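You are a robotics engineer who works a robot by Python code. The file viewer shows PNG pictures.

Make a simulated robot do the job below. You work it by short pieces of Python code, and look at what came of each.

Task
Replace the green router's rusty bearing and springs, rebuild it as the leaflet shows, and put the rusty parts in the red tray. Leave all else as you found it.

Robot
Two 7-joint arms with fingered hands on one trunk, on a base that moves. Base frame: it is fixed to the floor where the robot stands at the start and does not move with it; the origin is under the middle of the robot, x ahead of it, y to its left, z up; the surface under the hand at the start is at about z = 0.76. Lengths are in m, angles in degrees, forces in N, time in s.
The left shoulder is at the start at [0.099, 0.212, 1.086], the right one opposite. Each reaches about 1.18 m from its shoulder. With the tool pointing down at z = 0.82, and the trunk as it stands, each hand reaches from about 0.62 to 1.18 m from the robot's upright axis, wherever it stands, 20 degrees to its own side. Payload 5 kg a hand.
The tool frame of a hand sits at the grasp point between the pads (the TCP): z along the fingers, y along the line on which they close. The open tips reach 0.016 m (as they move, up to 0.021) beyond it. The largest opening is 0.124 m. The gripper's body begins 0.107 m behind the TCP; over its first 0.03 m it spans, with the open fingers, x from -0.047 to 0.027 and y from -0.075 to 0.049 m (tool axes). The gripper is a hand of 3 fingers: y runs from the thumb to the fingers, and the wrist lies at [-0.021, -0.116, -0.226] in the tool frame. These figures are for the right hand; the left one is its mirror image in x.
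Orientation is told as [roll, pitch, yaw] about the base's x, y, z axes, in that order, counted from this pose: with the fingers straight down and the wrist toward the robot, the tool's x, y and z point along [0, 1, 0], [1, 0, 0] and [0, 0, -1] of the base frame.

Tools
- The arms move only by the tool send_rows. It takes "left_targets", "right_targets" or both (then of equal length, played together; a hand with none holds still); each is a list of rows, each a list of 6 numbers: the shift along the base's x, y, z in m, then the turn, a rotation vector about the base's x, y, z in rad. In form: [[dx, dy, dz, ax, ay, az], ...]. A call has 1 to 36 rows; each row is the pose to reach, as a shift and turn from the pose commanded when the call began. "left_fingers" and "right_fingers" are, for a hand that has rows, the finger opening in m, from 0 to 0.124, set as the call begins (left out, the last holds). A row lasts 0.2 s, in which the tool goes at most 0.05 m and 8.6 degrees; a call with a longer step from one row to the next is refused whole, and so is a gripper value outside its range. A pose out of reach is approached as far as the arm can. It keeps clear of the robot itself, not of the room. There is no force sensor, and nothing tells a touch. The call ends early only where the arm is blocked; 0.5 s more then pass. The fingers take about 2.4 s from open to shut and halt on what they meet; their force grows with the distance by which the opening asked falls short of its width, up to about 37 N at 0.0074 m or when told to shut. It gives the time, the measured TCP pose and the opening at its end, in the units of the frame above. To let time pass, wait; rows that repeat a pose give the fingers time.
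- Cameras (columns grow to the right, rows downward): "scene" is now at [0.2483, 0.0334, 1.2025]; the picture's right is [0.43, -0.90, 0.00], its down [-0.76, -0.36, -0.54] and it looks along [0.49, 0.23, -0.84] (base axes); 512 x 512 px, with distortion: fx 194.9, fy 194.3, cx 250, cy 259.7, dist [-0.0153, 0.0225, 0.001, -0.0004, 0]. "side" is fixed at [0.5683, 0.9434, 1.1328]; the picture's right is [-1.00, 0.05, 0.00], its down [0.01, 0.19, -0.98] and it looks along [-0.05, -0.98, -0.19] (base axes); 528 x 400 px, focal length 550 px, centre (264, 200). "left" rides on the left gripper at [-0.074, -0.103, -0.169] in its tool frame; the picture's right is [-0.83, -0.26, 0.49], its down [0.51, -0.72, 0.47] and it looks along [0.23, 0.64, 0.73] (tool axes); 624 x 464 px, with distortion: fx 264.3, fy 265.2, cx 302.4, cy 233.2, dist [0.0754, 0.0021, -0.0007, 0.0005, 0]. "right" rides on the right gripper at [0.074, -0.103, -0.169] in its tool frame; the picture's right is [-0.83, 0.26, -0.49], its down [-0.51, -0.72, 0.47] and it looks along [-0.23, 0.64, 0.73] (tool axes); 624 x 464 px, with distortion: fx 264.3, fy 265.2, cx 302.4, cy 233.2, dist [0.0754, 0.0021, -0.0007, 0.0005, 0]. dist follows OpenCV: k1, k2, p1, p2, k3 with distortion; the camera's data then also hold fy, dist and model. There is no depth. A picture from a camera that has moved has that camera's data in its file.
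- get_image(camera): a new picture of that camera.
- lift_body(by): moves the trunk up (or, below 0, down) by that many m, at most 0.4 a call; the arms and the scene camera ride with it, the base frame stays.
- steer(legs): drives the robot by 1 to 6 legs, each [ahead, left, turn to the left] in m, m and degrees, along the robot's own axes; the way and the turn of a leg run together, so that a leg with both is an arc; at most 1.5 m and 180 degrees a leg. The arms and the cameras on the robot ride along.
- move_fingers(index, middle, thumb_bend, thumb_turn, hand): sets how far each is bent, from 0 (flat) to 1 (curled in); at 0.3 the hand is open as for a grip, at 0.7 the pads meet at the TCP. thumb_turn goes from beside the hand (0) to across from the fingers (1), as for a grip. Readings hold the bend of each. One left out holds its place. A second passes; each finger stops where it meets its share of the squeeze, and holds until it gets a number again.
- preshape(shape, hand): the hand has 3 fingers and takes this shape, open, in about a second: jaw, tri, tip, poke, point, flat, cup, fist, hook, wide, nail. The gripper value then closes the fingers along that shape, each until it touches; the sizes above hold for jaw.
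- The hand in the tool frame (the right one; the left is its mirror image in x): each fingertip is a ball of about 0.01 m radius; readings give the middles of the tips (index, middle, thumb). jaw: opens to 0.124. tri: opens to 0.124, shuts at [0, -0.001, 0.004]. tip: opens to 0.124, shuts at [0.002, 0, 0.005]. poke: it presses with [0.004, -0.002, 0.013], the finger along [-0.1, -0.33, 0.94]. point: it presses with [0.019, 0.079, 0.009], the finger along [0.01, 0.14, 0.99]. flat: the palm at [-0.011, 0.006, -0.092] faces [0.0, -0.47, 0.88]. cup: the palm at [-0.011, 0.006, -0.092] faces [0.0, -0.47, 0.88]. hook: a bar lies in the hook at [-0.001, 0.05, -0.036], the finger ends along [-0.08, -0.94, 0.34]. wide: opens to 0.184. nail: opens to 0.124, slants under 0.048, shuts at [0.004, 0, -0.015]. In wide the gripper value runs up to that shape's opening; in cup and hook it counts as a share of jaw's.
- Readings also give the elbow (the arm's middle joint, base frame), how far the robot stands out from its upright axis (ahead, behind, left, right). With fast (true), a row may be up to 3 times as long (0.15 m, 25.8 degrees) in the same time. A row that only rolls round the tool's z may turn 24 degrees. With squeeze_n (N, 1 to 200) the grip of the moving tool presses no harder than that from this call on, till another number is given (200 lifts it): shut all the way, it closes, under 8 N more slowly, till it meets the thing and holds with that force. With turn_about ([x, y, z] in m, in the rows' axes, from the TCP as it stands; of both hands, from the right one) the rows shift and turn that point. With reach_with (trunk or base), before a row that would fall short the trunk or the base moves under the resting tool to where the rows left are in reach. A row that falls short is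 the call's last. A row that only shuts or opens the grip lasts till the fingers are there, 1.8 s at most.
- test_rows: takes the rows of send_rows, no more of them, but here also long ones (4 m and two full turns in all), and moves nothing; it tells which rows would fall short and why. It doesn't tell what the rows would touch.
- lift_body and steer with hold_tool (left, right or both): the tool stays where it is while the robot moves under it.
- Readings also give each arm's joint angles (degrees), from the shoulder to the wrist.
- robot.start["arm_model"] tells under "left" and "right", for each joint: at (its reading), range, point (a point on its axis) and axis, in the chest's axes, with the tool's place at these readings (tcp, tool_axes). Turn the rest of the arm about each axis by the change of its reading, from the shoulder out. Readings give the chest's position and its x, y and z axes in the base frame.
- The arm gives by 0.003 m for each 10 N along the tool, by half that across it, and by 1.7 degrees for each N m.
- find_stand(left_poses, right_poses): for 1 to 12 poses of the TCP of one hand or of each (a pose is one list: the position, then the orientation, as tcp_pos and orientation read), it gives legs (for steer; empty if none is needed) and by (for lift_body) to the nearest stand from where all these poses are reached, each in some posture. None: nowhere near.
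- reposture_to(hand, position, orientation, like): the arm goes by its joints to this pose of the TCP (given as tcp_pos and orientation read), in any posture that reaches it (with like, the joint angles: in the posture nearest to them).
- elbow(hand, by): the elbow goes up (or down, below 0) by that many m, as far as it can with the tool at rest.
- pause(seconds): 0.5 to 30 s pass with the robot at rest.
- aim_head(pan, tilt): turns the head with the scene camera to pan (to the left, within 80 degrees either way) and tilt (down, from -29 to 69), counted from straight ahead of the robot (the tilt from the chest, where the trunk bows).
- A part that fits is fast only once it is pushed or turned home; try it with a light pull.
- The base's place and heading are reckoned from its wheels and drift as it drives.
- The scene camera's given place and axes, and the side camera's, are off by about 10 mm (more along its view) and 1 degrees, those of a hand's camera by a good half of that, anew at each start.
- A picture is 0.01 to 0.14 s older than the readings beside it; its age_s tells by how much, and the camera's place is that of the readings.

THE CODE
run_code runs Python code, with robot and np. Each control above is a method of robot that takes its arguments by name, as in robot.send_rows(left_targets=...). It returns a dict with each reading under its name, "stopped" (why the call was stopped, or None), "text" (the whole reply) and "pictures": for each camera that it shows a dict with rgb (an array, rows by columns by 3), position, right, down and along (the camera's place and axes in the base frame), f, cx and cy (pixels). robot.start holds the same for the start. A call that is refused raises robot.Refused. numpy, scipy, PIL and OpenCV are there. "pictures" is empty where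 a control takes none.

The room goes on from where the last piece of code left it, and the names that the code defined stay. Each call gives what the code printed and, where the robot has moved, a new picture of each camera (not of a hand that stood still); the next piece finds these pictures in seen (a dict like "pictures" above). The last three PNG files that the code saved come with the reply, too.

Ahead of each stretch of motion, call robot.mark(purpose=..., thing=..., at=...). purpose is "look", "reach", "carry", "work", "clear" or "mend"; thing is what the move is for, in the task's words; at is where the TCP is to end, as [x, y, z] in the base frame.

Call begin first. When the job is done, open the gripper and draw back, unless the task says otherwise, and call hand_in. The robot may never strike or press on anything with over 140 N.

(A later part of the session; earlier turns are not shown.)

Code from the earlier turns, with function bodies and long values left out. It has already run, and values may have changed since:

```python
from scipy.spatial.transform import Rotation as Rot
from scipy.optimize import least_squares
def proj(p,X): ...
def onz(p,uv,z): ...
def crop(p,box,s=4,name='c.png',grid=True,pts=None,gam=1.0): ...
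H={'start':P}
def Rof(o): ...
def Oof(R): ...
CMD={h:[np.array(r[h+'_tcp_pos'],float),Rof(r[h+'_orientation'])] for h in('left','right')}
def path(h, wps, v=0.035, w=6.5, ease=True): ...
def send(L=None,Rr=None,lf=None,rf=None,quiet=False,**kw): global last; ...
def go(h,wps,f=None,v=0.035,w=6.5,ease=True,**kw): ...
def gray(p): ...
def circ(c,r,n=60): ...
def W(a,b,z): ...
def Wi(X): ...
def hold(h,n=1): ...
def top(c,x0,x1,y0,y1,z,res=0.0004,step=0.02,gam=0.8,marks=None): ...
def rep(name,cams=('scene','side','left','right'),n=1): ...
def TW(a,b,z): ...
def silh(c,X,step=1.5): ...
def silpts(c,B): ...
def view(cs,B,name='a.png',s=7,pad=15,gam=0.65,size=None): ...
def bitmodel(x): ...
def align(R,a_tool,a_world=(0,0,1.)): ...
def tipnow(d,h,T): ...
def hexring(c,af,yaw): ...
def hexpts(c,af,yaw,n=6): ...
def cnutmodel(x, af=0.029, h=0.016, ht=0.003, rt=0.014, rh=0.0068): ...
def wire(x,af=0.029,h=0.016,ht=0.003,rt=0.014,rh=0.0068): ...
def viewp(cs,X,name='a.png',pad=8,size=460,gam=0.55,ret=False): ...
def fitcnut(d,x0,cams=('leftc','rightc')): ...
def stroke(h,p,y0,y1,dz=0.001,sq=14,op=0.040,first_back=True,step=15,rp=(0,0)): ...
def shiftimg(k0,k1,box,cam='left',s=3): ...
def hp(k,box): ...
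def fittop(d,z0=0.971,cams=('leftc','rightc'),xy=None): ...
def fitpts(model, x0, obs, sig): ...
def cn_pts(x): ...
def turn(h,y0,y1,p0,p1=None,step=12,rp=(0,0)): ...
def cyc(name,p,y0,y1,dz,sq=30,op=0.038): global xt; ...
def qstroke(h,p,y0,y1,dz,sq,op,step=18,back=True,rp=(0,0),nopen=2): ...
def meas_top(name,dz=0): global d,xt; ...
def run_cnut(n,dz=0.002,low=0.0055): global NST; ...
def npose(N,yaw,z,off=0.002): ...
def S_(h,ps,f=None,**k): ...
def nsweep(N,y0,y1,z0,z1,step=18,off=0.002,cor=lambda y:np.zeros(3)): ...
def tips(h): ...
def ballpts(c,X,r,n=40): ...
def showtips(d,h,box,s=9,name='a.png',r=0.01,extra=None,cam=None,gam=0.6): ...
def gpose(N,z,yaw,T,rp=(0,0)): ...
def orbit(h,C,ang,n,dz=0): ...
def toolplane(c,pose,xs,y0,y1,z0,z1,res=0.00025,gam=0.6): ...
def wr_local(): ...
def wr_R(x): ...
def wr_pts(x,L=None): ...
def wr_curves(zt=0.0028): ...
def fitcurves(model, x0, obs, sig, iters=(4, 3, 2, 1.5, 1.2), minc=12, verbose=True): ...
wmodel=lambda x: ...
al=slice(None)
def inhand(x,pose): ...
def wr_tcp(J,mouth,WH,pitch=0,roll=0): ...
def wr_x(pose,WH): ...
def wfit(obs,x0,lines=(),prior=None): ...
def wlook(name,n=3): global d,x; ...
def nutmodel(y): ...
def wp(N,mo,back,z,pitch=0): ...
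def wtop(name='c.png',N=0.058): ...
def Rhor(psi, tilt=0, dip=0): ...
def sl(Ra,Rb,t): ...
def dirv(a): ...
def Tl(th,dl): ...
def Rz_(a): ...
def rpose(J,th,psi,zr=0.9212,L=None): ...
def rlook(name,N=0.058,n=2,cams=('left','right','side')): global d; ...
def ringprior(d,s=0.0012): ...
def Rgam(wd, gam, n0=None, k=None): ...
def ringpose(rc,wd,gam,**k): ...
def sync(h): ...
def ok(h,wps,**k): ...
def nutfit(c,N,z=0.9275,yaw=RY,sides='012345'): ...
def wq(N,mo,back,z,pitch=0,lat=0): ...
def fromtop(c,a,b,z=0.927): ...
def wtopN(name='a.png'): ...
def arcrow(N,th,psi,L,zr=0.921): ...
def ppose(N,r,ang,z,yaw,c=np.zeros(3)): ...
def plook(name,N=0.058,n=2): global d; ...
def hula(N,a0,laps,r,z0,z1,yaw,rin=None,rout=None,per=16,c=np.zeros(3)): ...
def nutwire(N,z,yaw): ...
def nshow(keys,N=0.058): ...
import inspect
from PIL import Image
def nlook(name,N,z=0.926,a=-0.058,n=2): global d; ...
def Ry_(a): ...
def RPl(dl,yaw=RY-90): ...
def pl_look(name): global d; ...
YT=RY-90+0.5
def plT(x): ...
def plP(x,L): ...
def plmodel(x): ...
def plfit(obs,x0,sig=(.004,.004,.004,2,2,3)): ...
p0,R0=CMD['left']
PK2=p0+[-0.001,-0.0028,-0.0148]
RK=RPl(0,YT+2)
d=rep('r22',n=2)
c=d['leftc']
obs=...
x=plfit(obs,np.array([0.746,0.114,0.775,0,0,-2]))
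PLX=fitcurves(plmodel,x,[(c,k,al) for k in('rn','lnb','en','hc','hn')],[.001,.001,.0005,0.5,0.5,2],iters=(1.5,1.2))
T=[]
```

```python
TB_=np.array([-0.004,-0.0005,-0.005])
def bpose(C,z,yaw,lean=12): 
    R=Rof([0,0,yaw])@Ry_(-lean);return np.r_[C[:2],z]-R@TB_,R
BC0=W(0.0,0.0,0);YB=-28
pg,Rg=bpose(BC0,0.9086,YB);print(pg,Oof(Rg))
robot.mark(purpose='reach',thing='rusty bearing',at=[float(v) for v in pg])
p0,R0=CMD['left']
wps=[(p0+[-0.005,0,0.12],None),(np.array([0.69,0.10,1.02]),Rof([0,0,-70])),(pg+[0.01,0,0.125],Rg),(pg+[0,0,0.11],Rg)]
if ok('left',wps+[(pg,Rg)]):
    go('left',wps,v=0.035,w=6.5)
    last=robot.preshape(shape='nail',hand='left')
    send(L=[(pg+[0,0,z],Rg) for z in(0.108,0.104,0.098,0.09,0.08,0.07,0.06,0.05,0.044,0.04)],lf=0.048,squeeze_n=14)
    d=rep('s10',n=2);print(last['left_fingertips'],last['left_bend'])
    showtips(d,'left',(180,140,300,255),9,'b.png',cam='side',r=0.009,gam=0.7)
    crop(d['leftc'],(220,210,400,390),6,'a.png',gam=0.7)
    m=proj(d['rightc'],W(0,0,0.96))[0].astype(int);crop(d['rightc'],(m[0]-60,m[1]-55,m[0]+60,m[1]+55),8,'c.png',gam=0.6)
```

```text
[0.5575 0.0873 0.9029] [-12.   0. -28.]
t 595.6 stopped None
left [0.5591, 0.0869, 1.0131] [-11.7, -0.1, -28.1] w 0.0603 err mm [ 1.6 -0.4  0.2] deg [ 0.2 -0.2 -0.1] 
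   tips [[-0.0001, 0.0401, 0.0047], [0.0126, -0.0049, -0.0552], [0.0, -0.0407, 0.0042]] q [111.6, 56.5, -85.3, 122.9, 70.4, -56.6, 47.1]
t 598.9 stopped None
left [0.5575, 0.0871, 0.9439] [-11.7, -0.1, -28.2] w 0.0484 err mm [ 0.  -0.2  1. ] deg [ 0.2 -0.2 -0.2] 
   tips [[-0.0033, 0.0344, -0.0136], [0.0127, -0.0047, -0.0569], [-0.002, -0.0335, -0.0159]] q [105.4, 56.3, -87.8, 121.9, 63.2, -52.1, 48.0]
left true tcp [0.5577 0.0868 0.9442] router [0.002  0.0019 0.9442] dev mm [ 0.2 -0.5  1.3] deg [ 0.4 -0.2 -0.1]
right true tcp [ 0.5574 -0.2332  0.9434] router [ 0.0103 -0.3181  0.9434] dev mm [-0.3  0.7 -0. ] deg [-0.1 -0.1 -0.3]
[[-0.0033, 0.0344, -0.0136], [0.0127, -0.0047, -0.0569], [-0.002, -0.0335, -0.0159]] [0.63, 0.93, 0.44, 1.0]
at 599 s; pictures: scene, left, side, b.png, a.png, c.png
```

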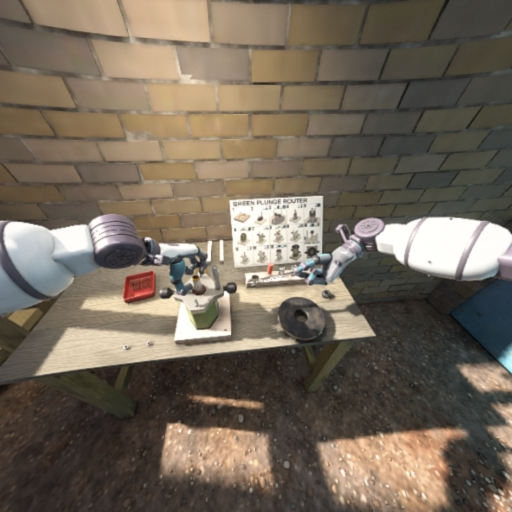

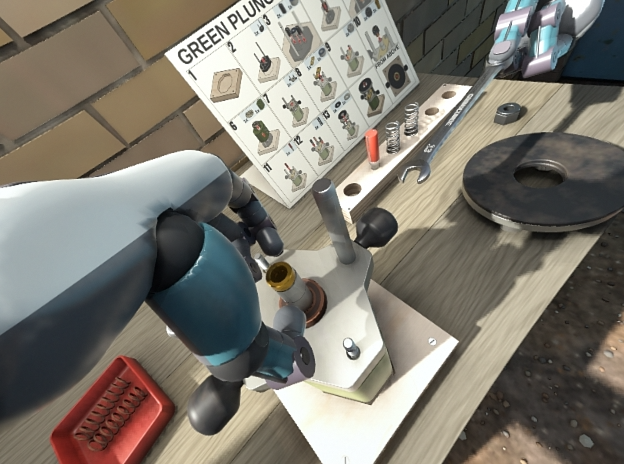

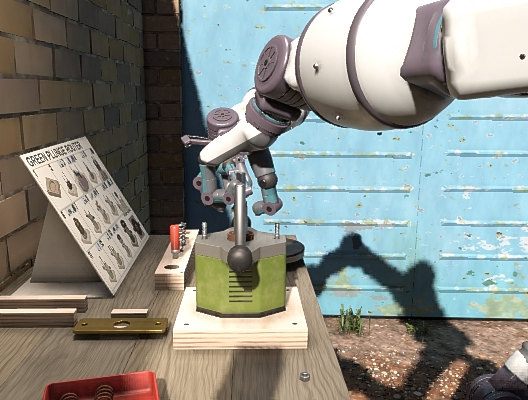

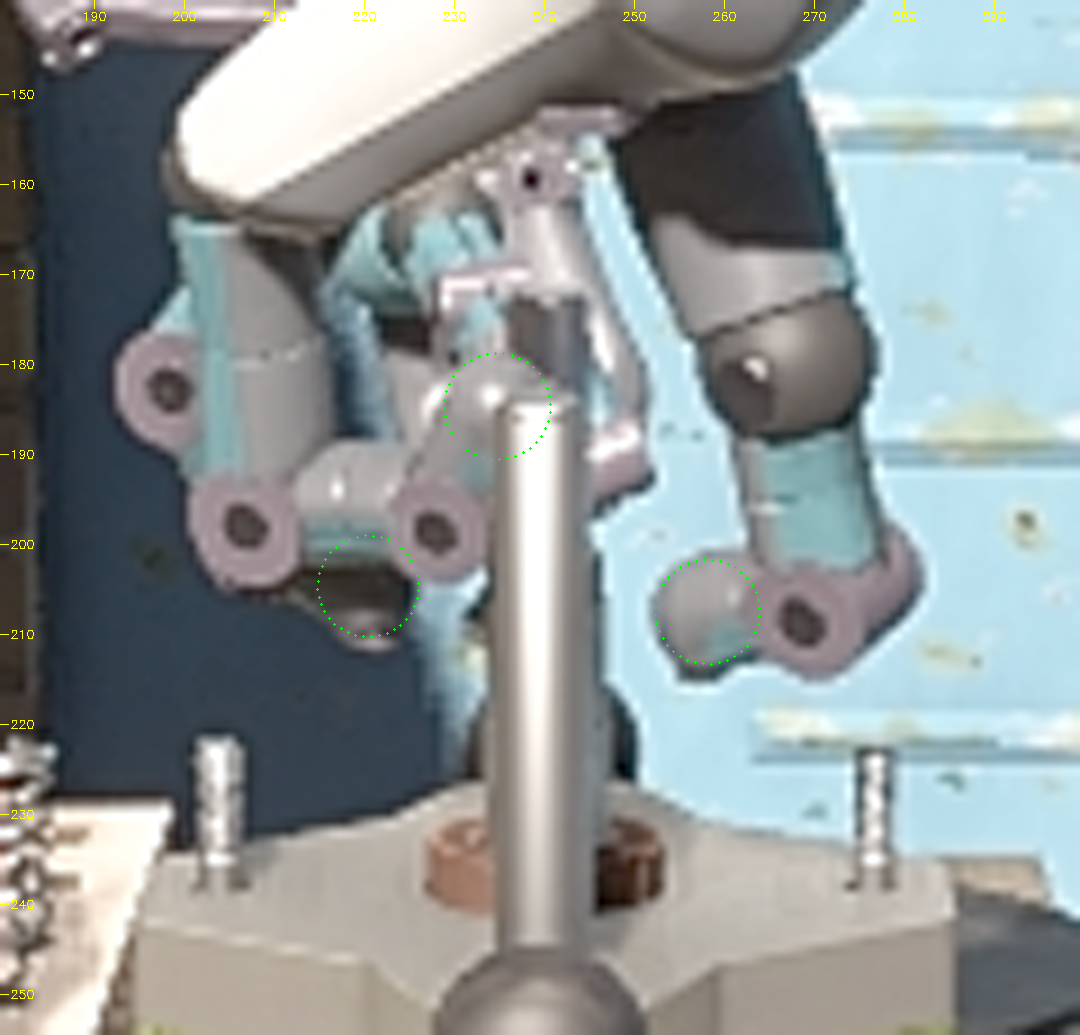

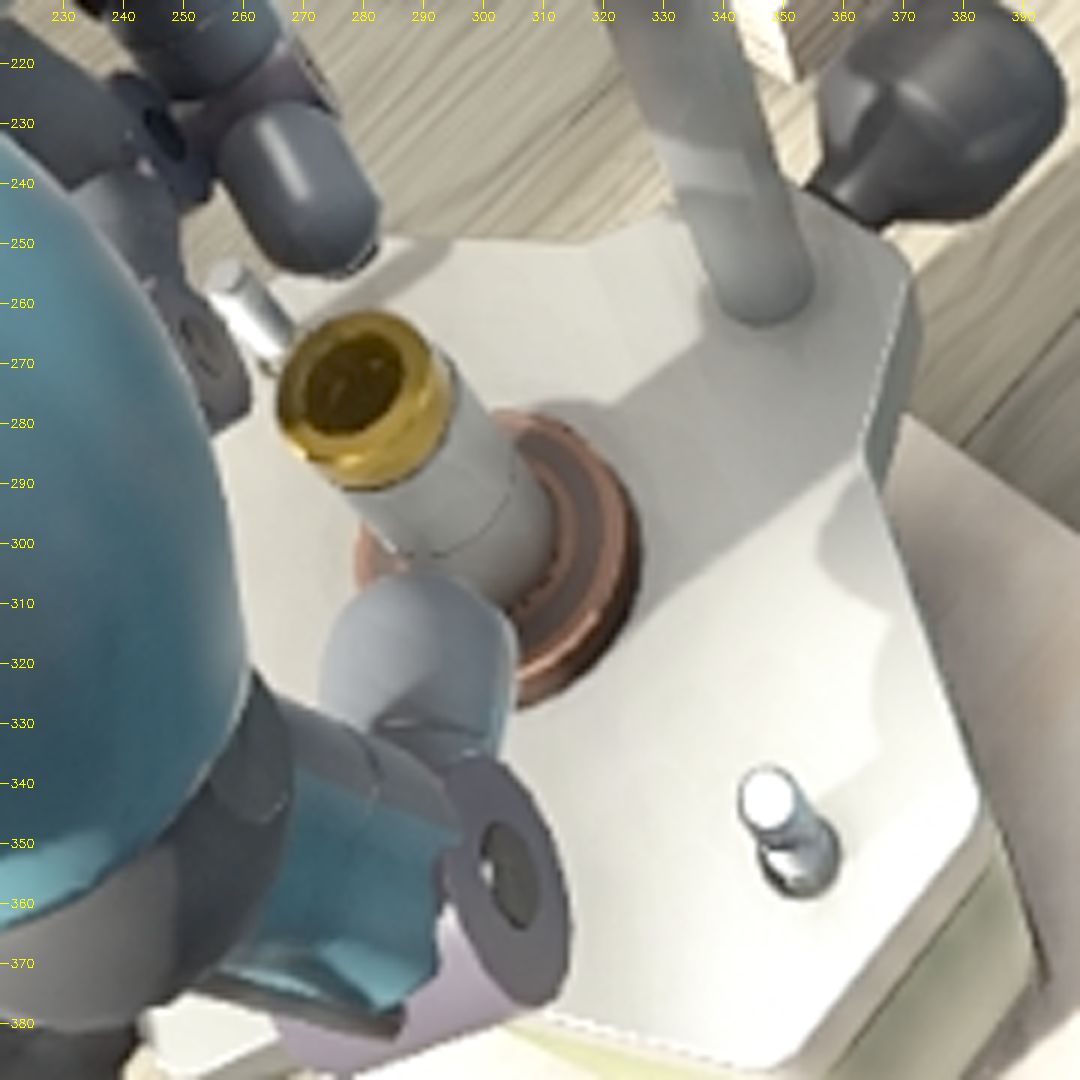

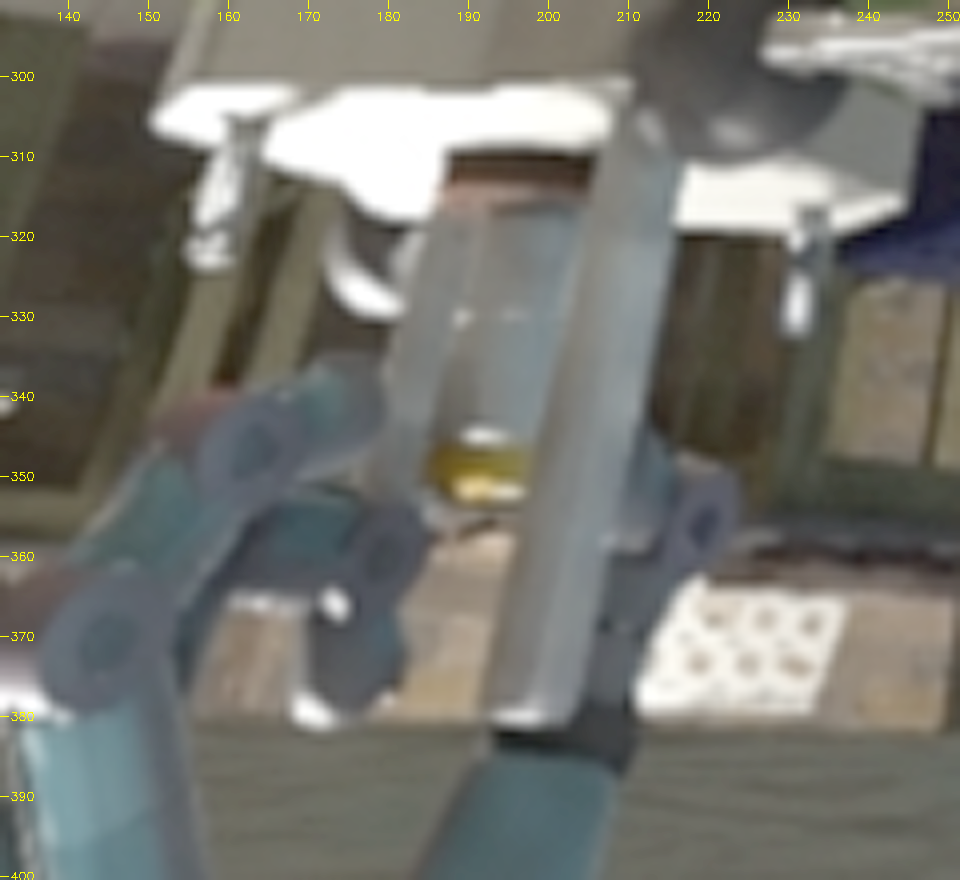

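```python
def brmodel(x):
    return {'top':circ(np.r_[x[:2],x[2]],x[3],72),'bot':circ(np.r_[x[:2],0.907],x[3],72),'col':circ(np.r_[x[:2],0.9675],0.0088,36),'in':circ(np.r_[x[:2],x[2]],0.0108,36)}
c=d['leftc'];B=brmodel(np.r_[BC0[:2],0.915,0.0205])
m=proj(c,B['top']);print([(i,m[i].round().astype(int).tolist()) for i in range(0,72,6)])
crop(c,(260,250,340,335),12,'a.png',gam=0.6,pts=proj(c,np.vstack(list(B.values()))))
```

```text
[(0, [288, 286]), (6, [282, 296]), (12, [281, 307]), (18, [286, 317]), (24, [296, 322]), (30, [308, 321]), (36, [319, 314]), (42, [324, 302]), (48, [324, 291]), (54, [318, 282]), (60, [308, 278]), (66, [297, 279])]
at 599 s; pictures: a.png
```

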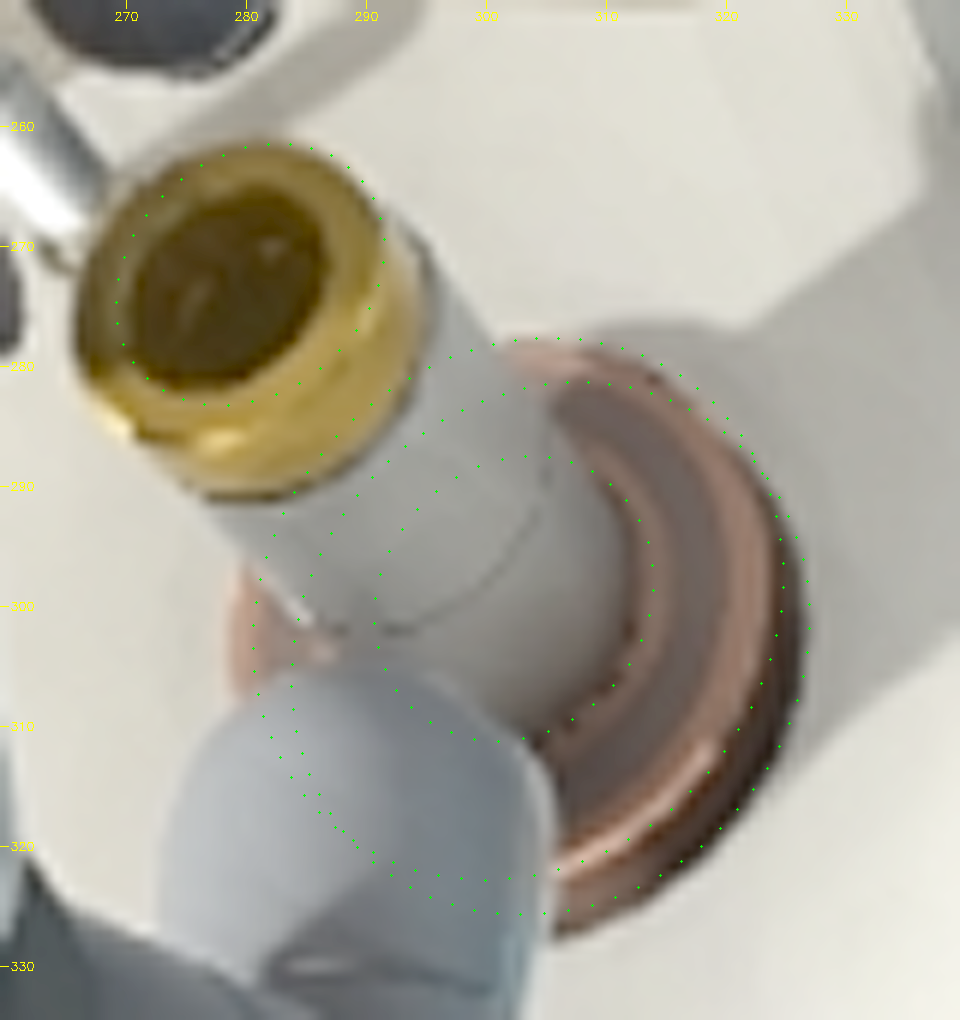

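```python
def brmodel(x):
    return {'top':circ(np.r_[x[:2],x[2]-0.0005],x[3],72),'bot':circ(np.r_[x[:2],0.907],x[3],72),'col':circ(np.r_[x[:2],0.9675],0.0095,36)}
x0=np.r_[BC0[0],BC0[1]+0.0012,0.915,0.021]
xb=fitcurves(brmodel,x0,[(c,'top',slice(8,14)),(c,'top',slice(52,62)),(c,'bot',slice(29,48))],[.002,.002,.0008,.0003],iters=(2,1.5,1.2));print(xb,Wi(xb[:3]))
BC1=np.r_[xb[:2],0]
pg,Rg=bpose(BC1,0.9086,YB);pg=pg+np.array([-0.0008,0.0002,-0.0003])
send(L=[(pg+[0,0,z],Rg) for z in(0.032,0.022,0.013,0.007,0.003,0.0)])
d=rep('s11',('left','side'),n=2)
crop(d['leftc'],(240,225,340,335),9,'a.png',gam=0.6)
crop(d['side'],(195,195,290,255),12,'b.png',gam=0.7)
```

```text
fit n [5, 10, 19] med px 0.08
[0.5555 0.0865 0.9168 0.0211] [-0.0002  0.0015  0.9168]
t 600.5 stopped None
left [0.5559, 0.0905, 0.9024] [-11.7, -0.2, -28.2] w 0.0482 err mm [-0.6  1.5 -0.2] deg [ 0.2 -0.3 -0.2] 
   tips [[-0.0033, 0.0344, -0.0136], [0.0127, -0.0047, -0.0569], [-0.0011, -0.0345, -0.0155]] q [102.0, 56.2, -89.4, 120.8, 58.7, -49.1, 48.8]
left true tcp [0.5558 0.0895 0.903 ] router [-0.      0.0045  0.903 ] dev mm [-0.7  0.5  0.4] deg [ 0.3 -0.4 -0.1]
at 600 s; pictures: scene, left, side, a.png, b.png
```

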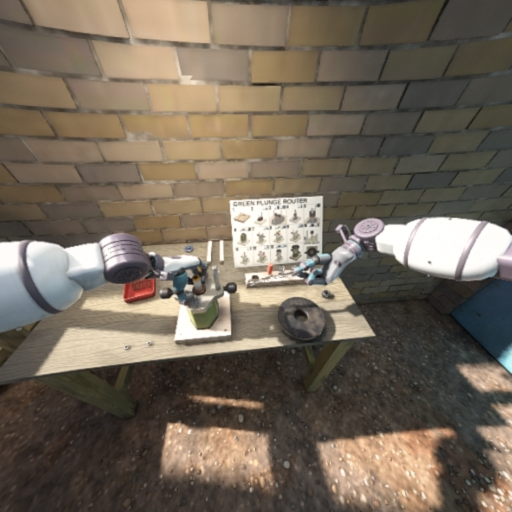

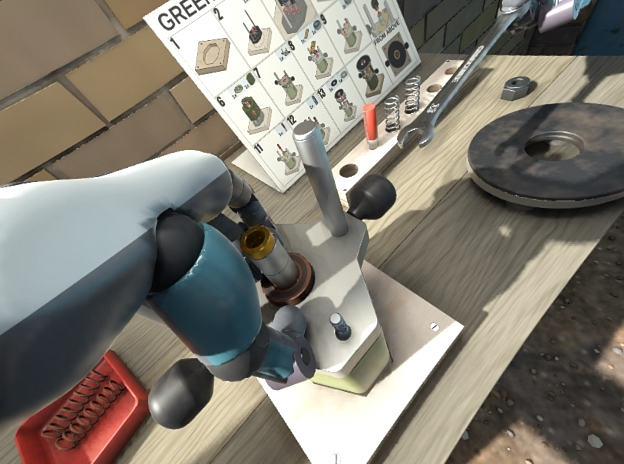

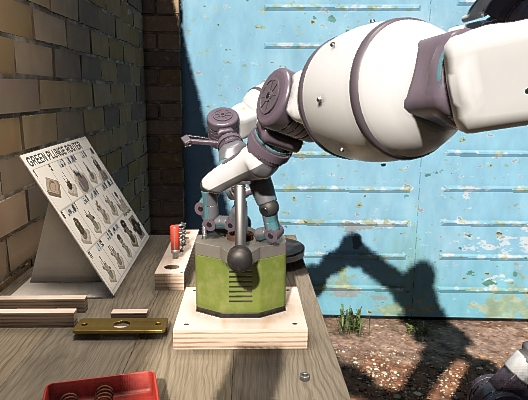

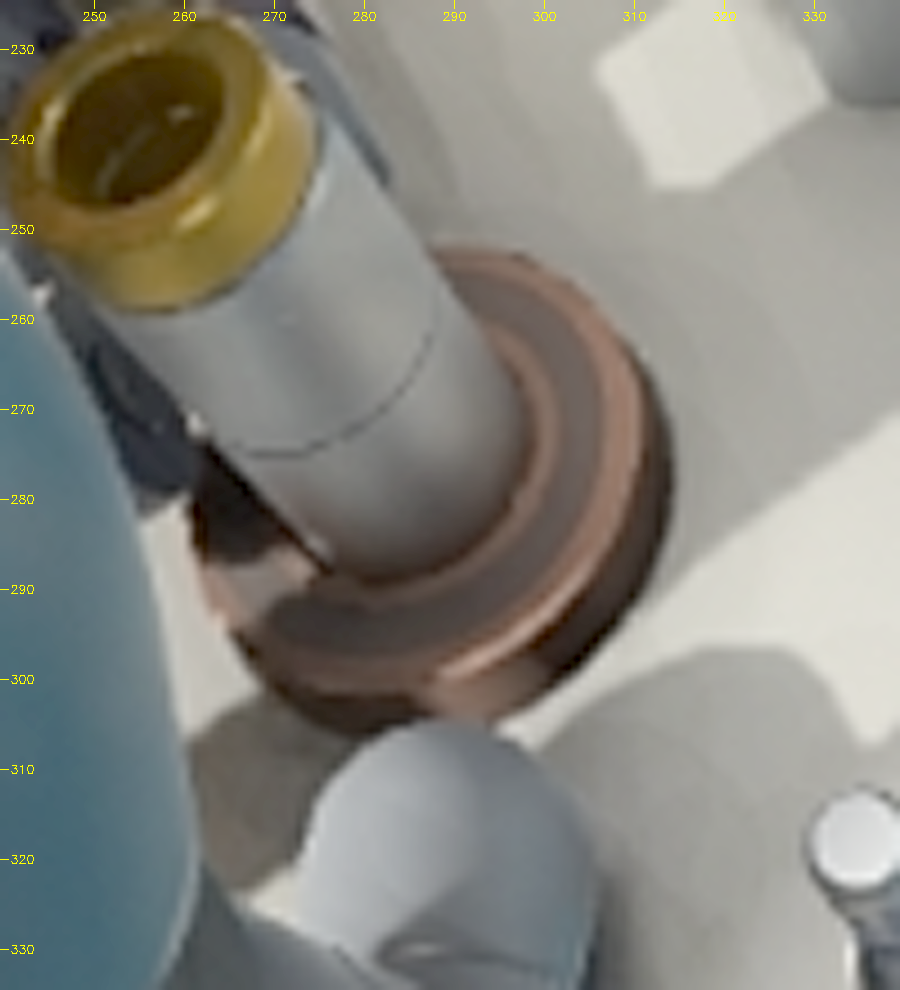

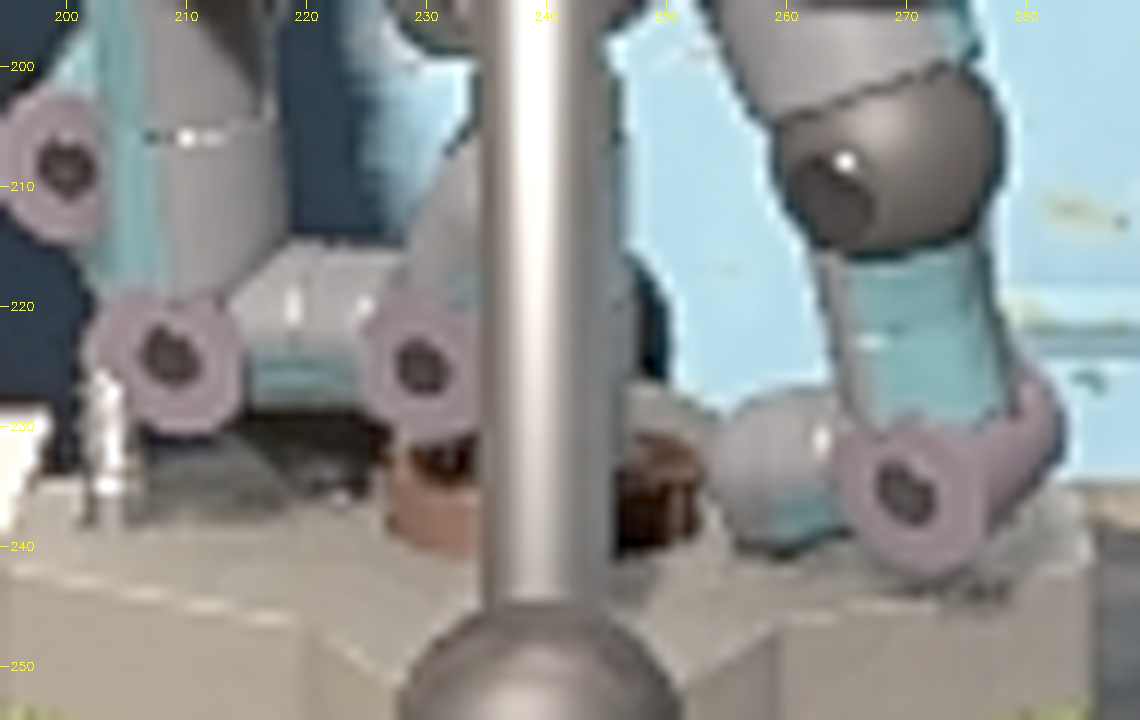

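```python
send(L=hold('left',1),lf=0.0,squeeze_n=14)
robot.mark(purpose='carry',thing='rusty bearing',at=[float(v) for v in TW(-0.036,0,0.765)])
send(L=[(pg+[0,0,z],Rg) for z in(0.0015,0.004,0.007,0.011)])
d=rep('s12',('left','side'),n=2)
crop(d['leftc'],(240,225,340,335),9,'a.png',gam=0.6)
crop(d['side'],(195,190,290,250),12,'b.png',gam=0.7)
```

```text
t 601.8 stopped None
left [0.5559, 0.0909, 0.9022] [-11.7, -0.2, -28.2] w 0.0377 err mm [-0.6  1.9 -0.4] deg [ 0.2 -0.3 -0.2] 
   tips [[-0.004, 0.0275, -0.0152], [0.0122, -0.0032, -0.0603], [-0.0029, -0.0269, -0.0163]] q [102.0, 56.1, -89.4, 120.8, 58.8, -49.1, 48.7]
t 603.2 stopped None
left [0.5577, 0.0904, 0.9152] [-11.7, -0.1, -28.2] w 0.0348 err mm [1.2 1.4 1.6] deg [ 0.2 -0.2 -0.2] 
   tips [[-0.004, 0.0275, -0.0152], [0.013, -0.0036, -0.0713], [-0.0037, -0.0266, -0.0161]] q [102.8, 56.2, -88.8, 121.1, 60.1, -50.1, 48.3]
left true tcp [0.5571 0.089  0.9146] router [0.0013 0.0041 0.9146] dev mm [0.6 0.  1.1] deg [ 0.4 -0.2 -0.1]
at 603 s; pictures: scene, left, side, a.png, b.png
```

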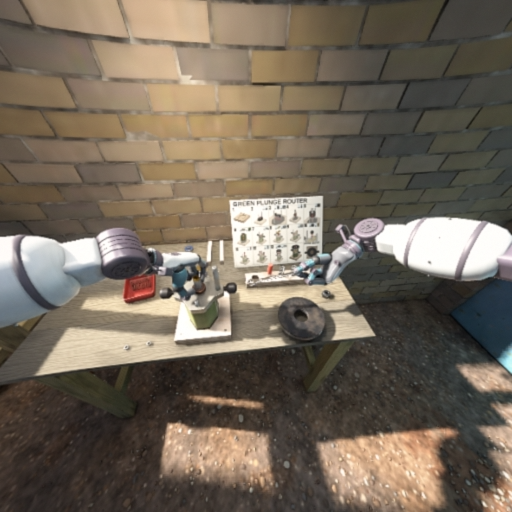

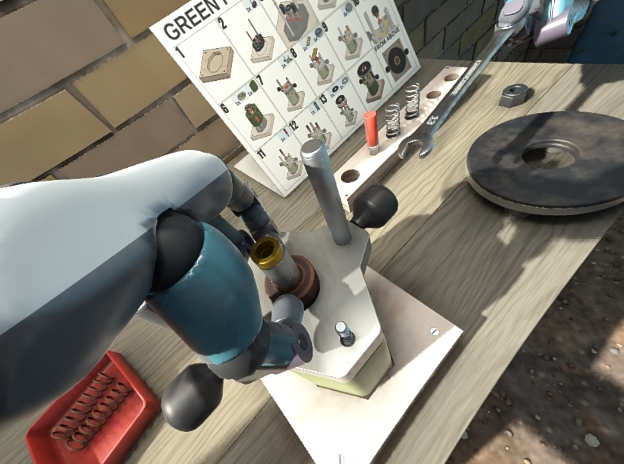

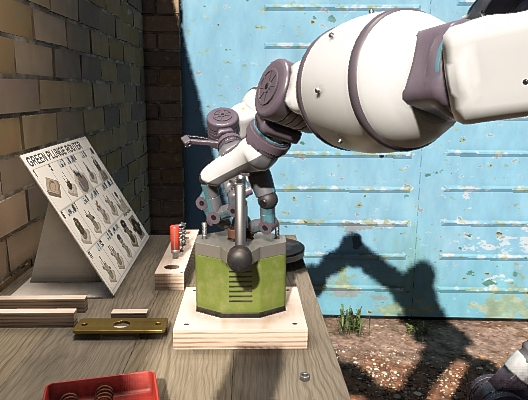

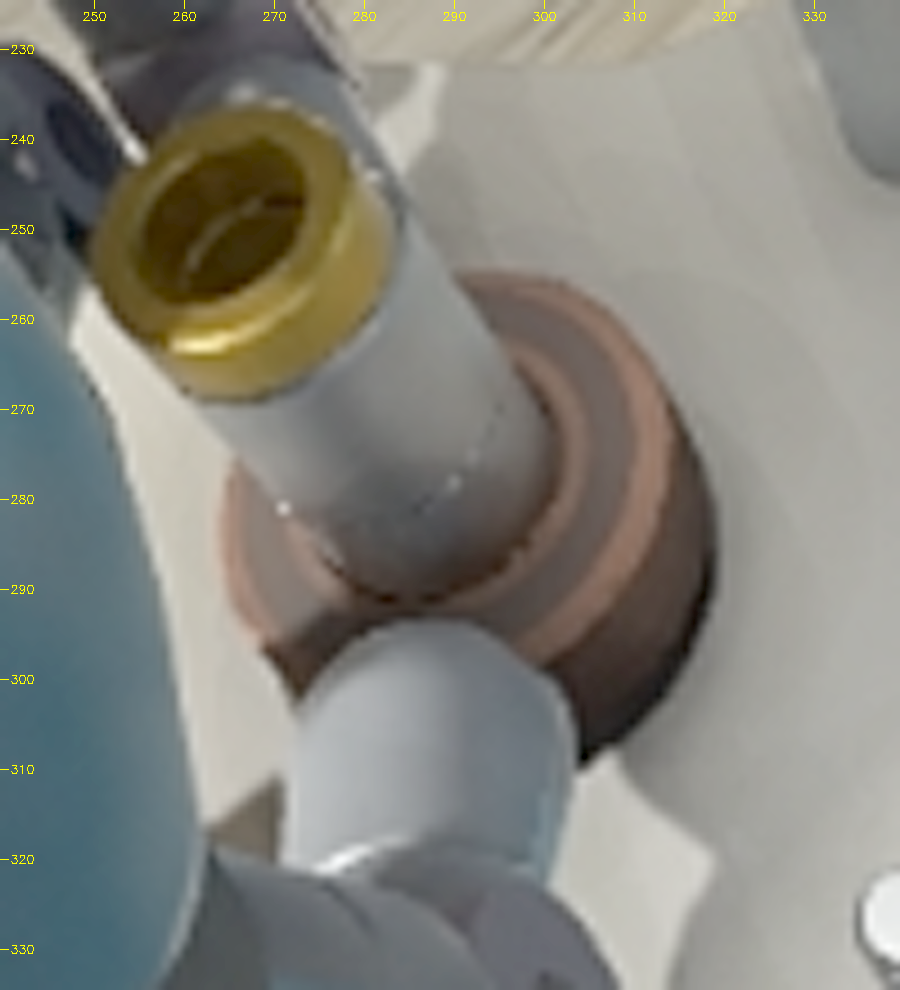

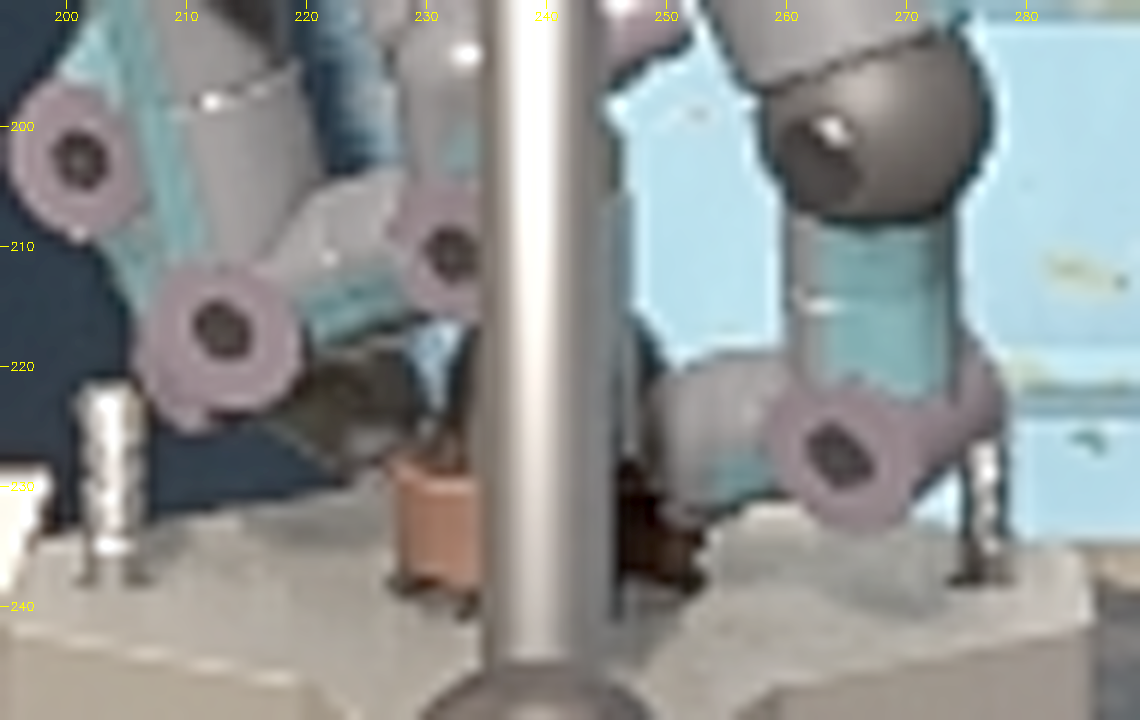

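```python
pg2=pg+np.array([-0.0008,0.0,0.011])
send(L=[(pg2,Rg),(pg2,Rg)],squeeze_n=34,quiet=True)
send(L=[(pg2+[0,0,z],Rg) for z in(0.002,0.005,0.009,0.013)])
d=rep('s13',('left','side'),n=2)
crop(d['leftc'],(240,225,340,335),9,'a.png',gam=0.6)
crop(d['side'],(195,185,290,245),12,'b.png',gam=0.7)
```

```text
t 605.3 stopped None
left [0.556, 0.0894, 0.927] [-11.7, -0.1, -28.2] w 0.0332 err mm [0.3 0.4 0.4] deg [ 0.2 -0.2 -0.2] 
   tips [[-0.0049, 0.0285, -0.0144], [0.0128, -0.0034, -0.0703], [-0.0027, -0.0259, -0.0163]] q [103.5, 56.5, -88.1, 121.7, 61.1, -51.0, 48.3]
left true tcp [0.5552 0.0888 0.9264] router [-0.0006  0.0038  0.9264] dev mm [-0.5 -0.2 -0.2] deg [ 0.3 -0.3 -0.1]
at 605 s; pictures: scene, left, side, a.png, b.png
```

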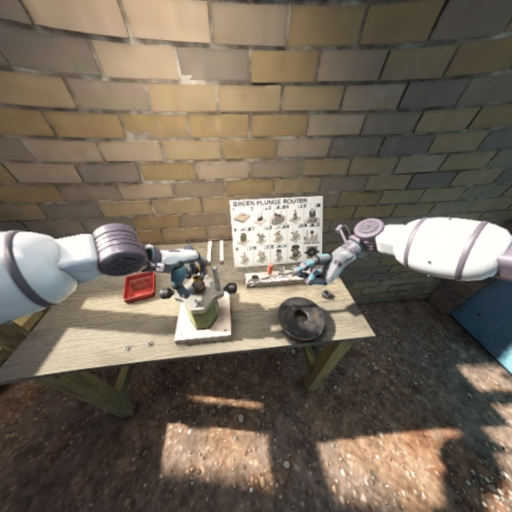

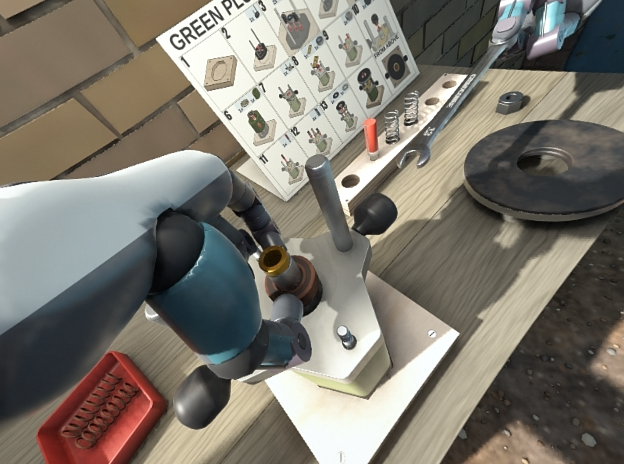

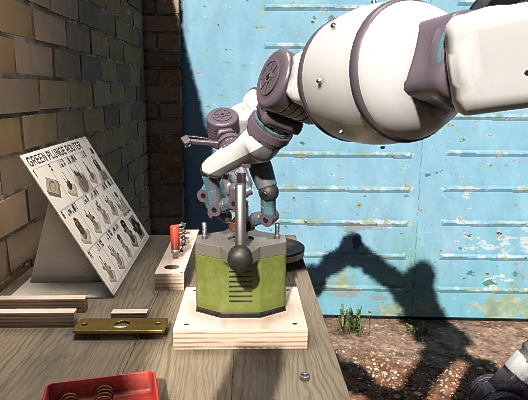

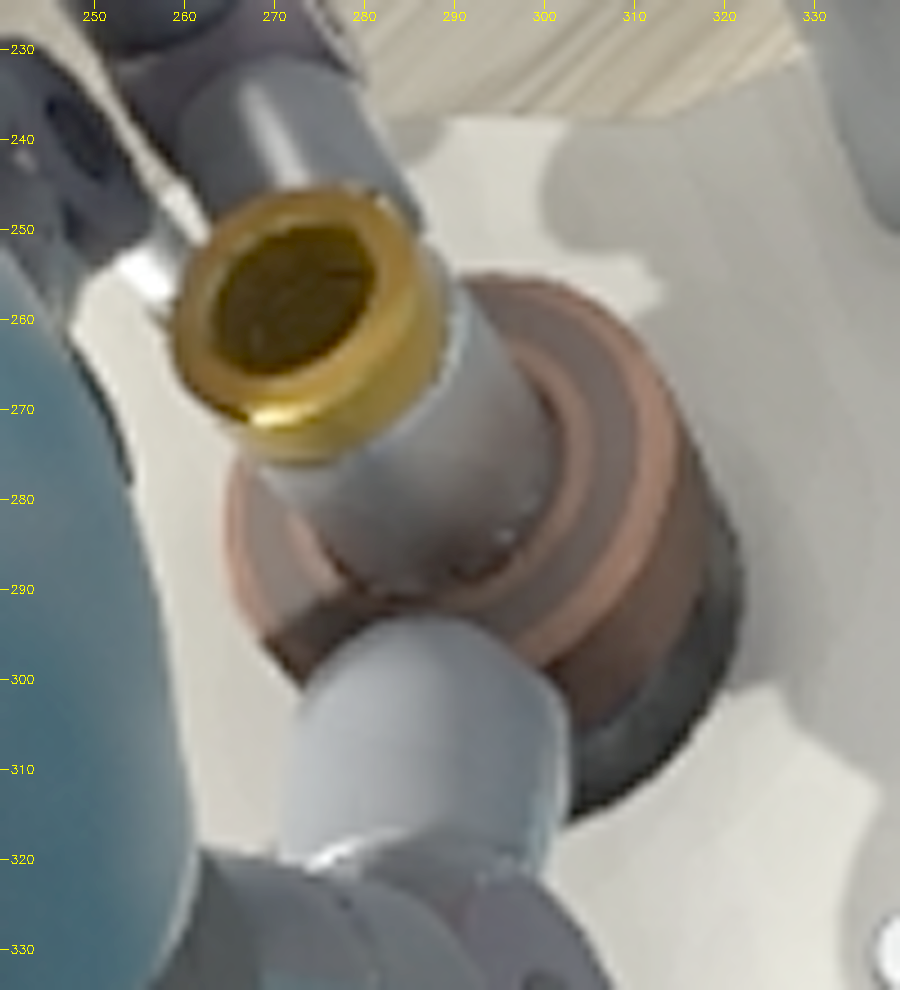

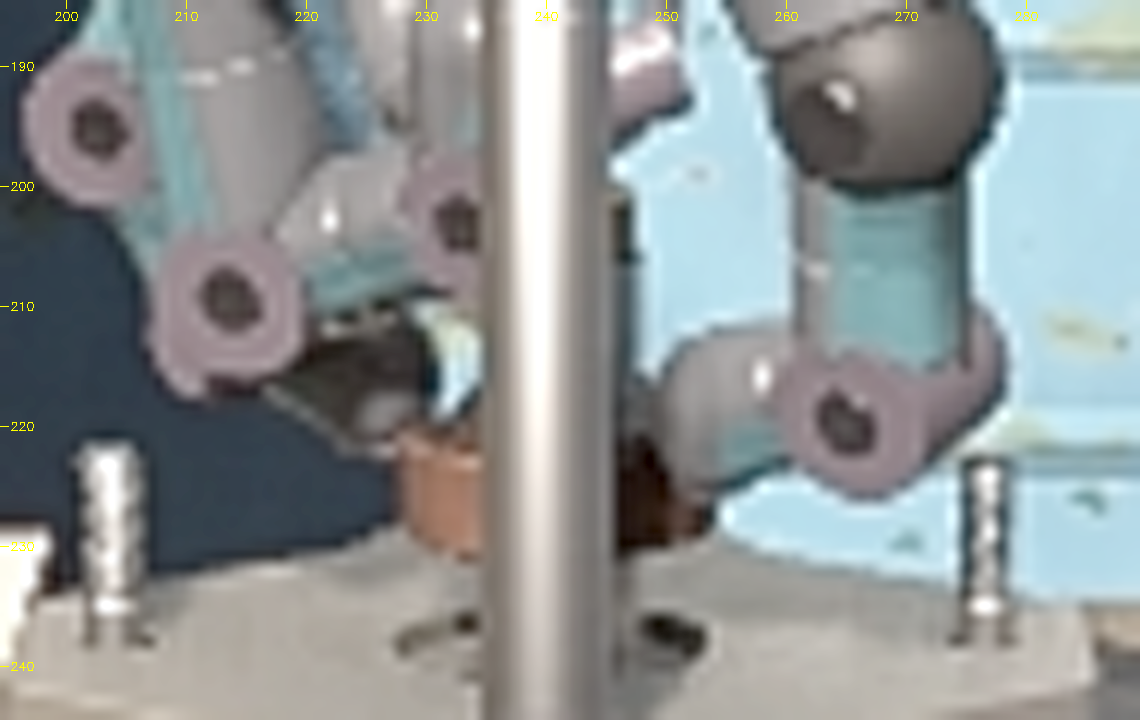

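```python
send(L=[(pg2+[0,0,z],Rg) for z in(0.017,0.023,0.030,0.037,0.044,0.051,0.058,0.065,0.073,0.082)])
d=rep('s14',('left','side','right'),n=2)
crop(d['leftc'],(240,225,400,385),6,'a.png',gam=0.6)
crop(d['side'],(195,150,290,245),10,'b.png',gam=0.7)
Image.fromarray(top(H['s13']['leftc'],0.64,0.81,0.27,0.44,0.775,res=0.00025)).save('c.png')
```

```text
t 608.2 stopped None
left [0.5573, 0.0876, 0.9946] [-11.7, -0.1, -28.2] w 0.0329 err mm [ 1.6 -1.4 -1. ] deg [ 0.2 -0.2 -0.2] 
   tips [[-0.0039, 0.0282, -0.0136], [0.0133, -0.003, -0.0699], [-0.0055, -0.0252, -0.0151]] q [109.6, 56.8, -86.4, 122.9, 68.3, -55.1, 47.3]
left true tcp [0.5557 0.0875 0.9944] router [-0.      0.0025  0.9944] dev mm [ 0.  -1.5 -1.2] deg [ 0.3 -0.3 -0.1]
right true tcp [ 0.5573 -0.2333  0.9431] router [ 0.0102 -0.3182  0.9431] dev mm [-0.4  0.6 -0.4] deg [-0.1 -0.1 -0.3]
at 608 s; pictures: scene, left, side, a.png, b.png, c.png
```

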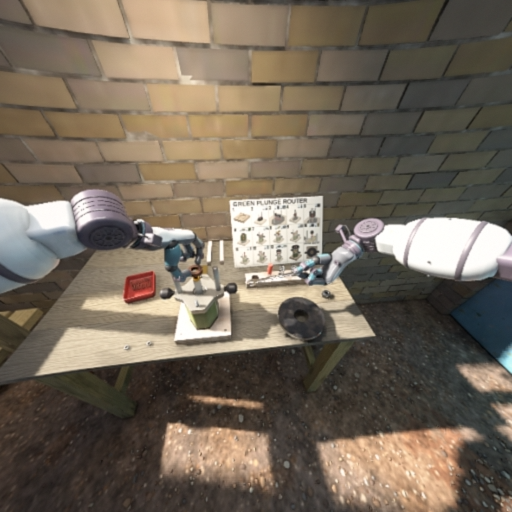

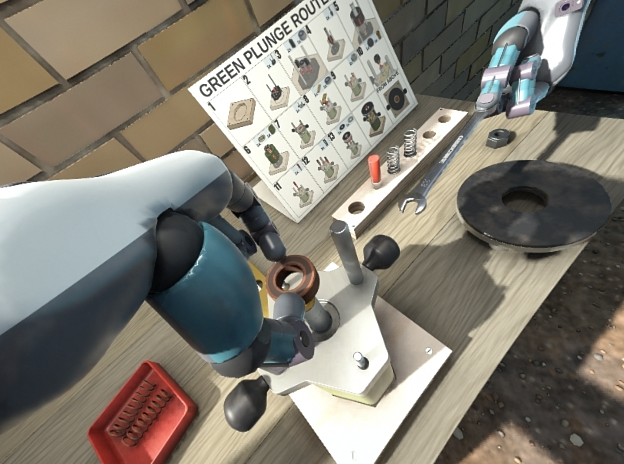

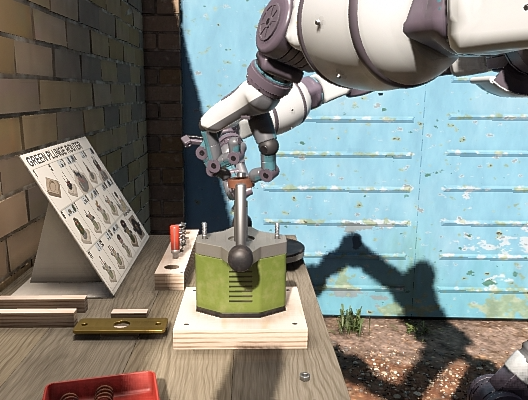

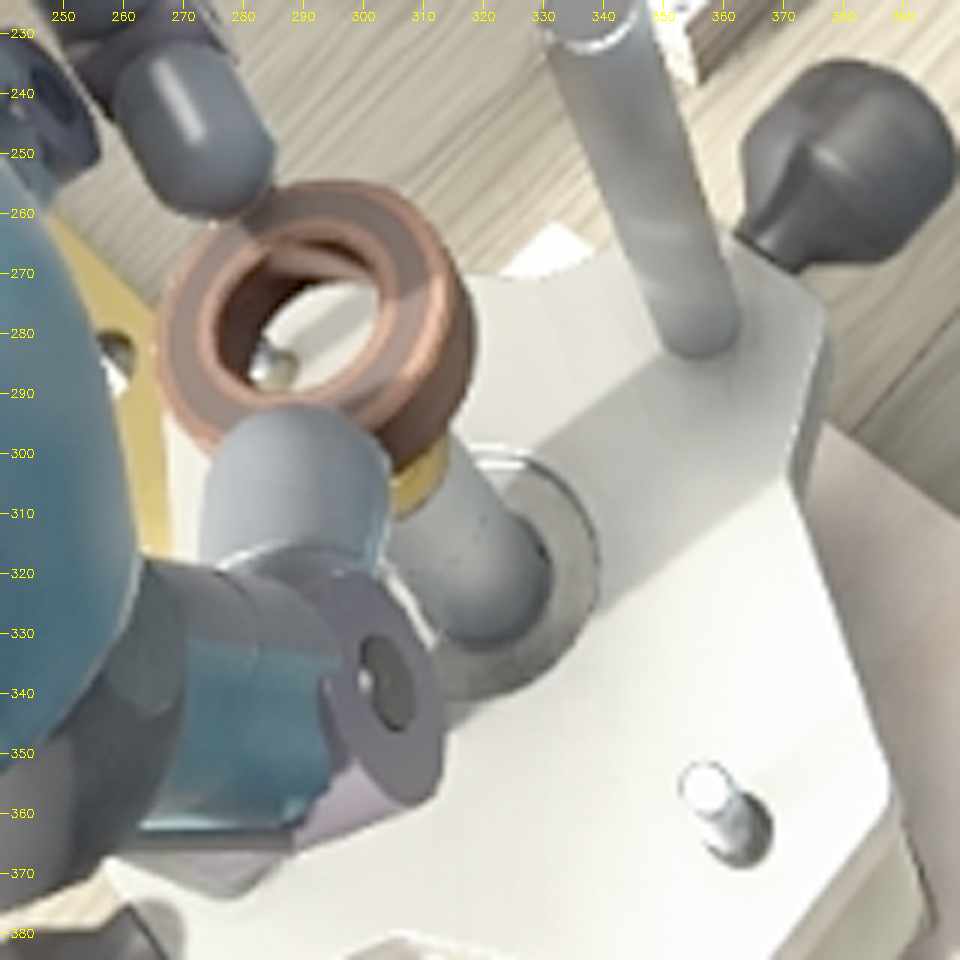

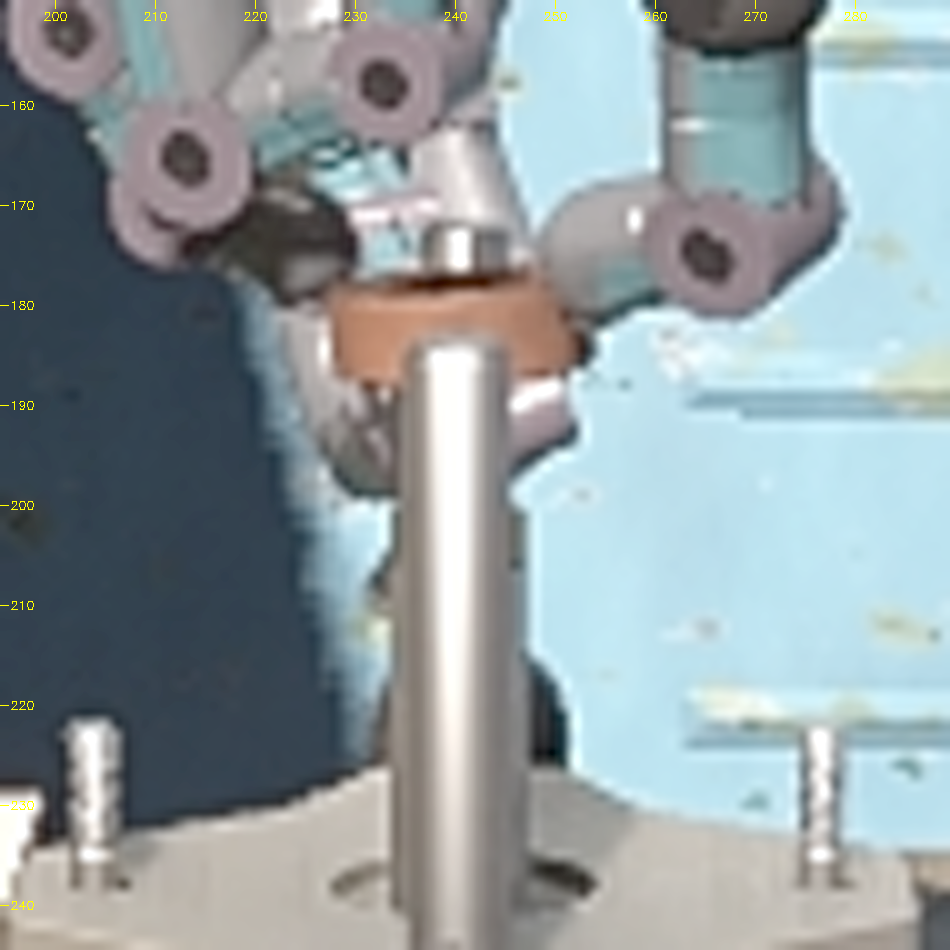

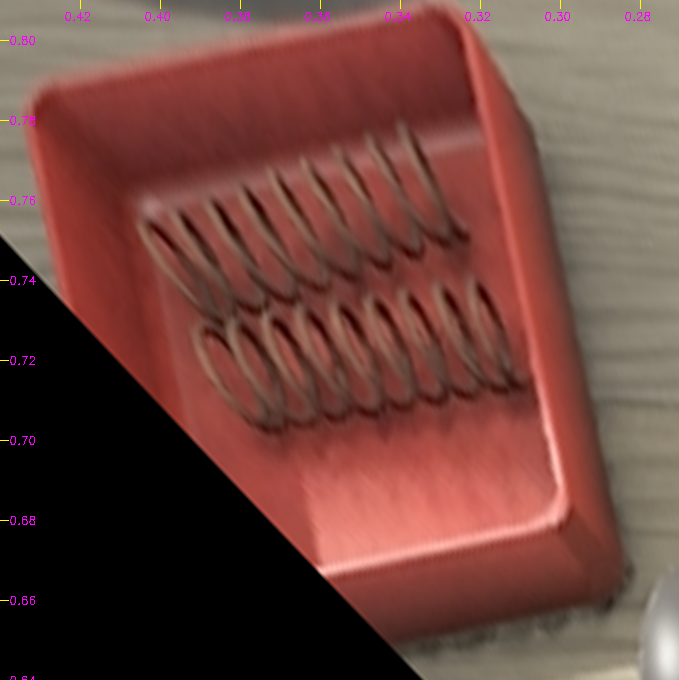

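```python
def Rx_(a): return Rot.from_euler('x',a,degrees=True).as_matrix()
RT=Rof([0,0,-78.5])@Rx_(-8)@Ry_(-12)
print('tool y',RT[:,1],'z',RT[:,2])
Ct=TW(-0.0365,0.011,0.784);pT=Ct-RT@TB_;print(pT)
p0,R0=CMD['left']
wps=[(p0+[0.02,0.0,0.035],None),(np.array([0.64,0.18,1.03]),Rof([-12,0,-50])),(pT+[-0.005,-0.02,0.16],RT),(pT+[0,0,0.035],RT,0.025)]
if RT[2,1]<0 and ok('left',wps+[(pT,RT)]):
    go('left',wps,v=0.03,w=5)
    d=rep('s15',('left','side'),n=2)
    crop(d['leftc'],(200,180,420,400),5,'a.png',gam=0.6,pts=proj(d['leftc'],np.vstack([circ(TW(-0.0365,0.011,0.763),0.021,30),[TW(a,b,0.788) for a in np.linspace(-0.061,0.061,13) for b in(-0.051,0.051)],[TW(-0.061,b,0.788) for b in np.linspace(-0.051,0.051,11)]])))
```

```text
tool y [ 0.1974 -0.9704  0.1392] z [-0.1766 -0.1748 -0.9686]
[0.6871 0.3573 0.7784]
at 608 s; pictures: none, as the robot has not moved
```

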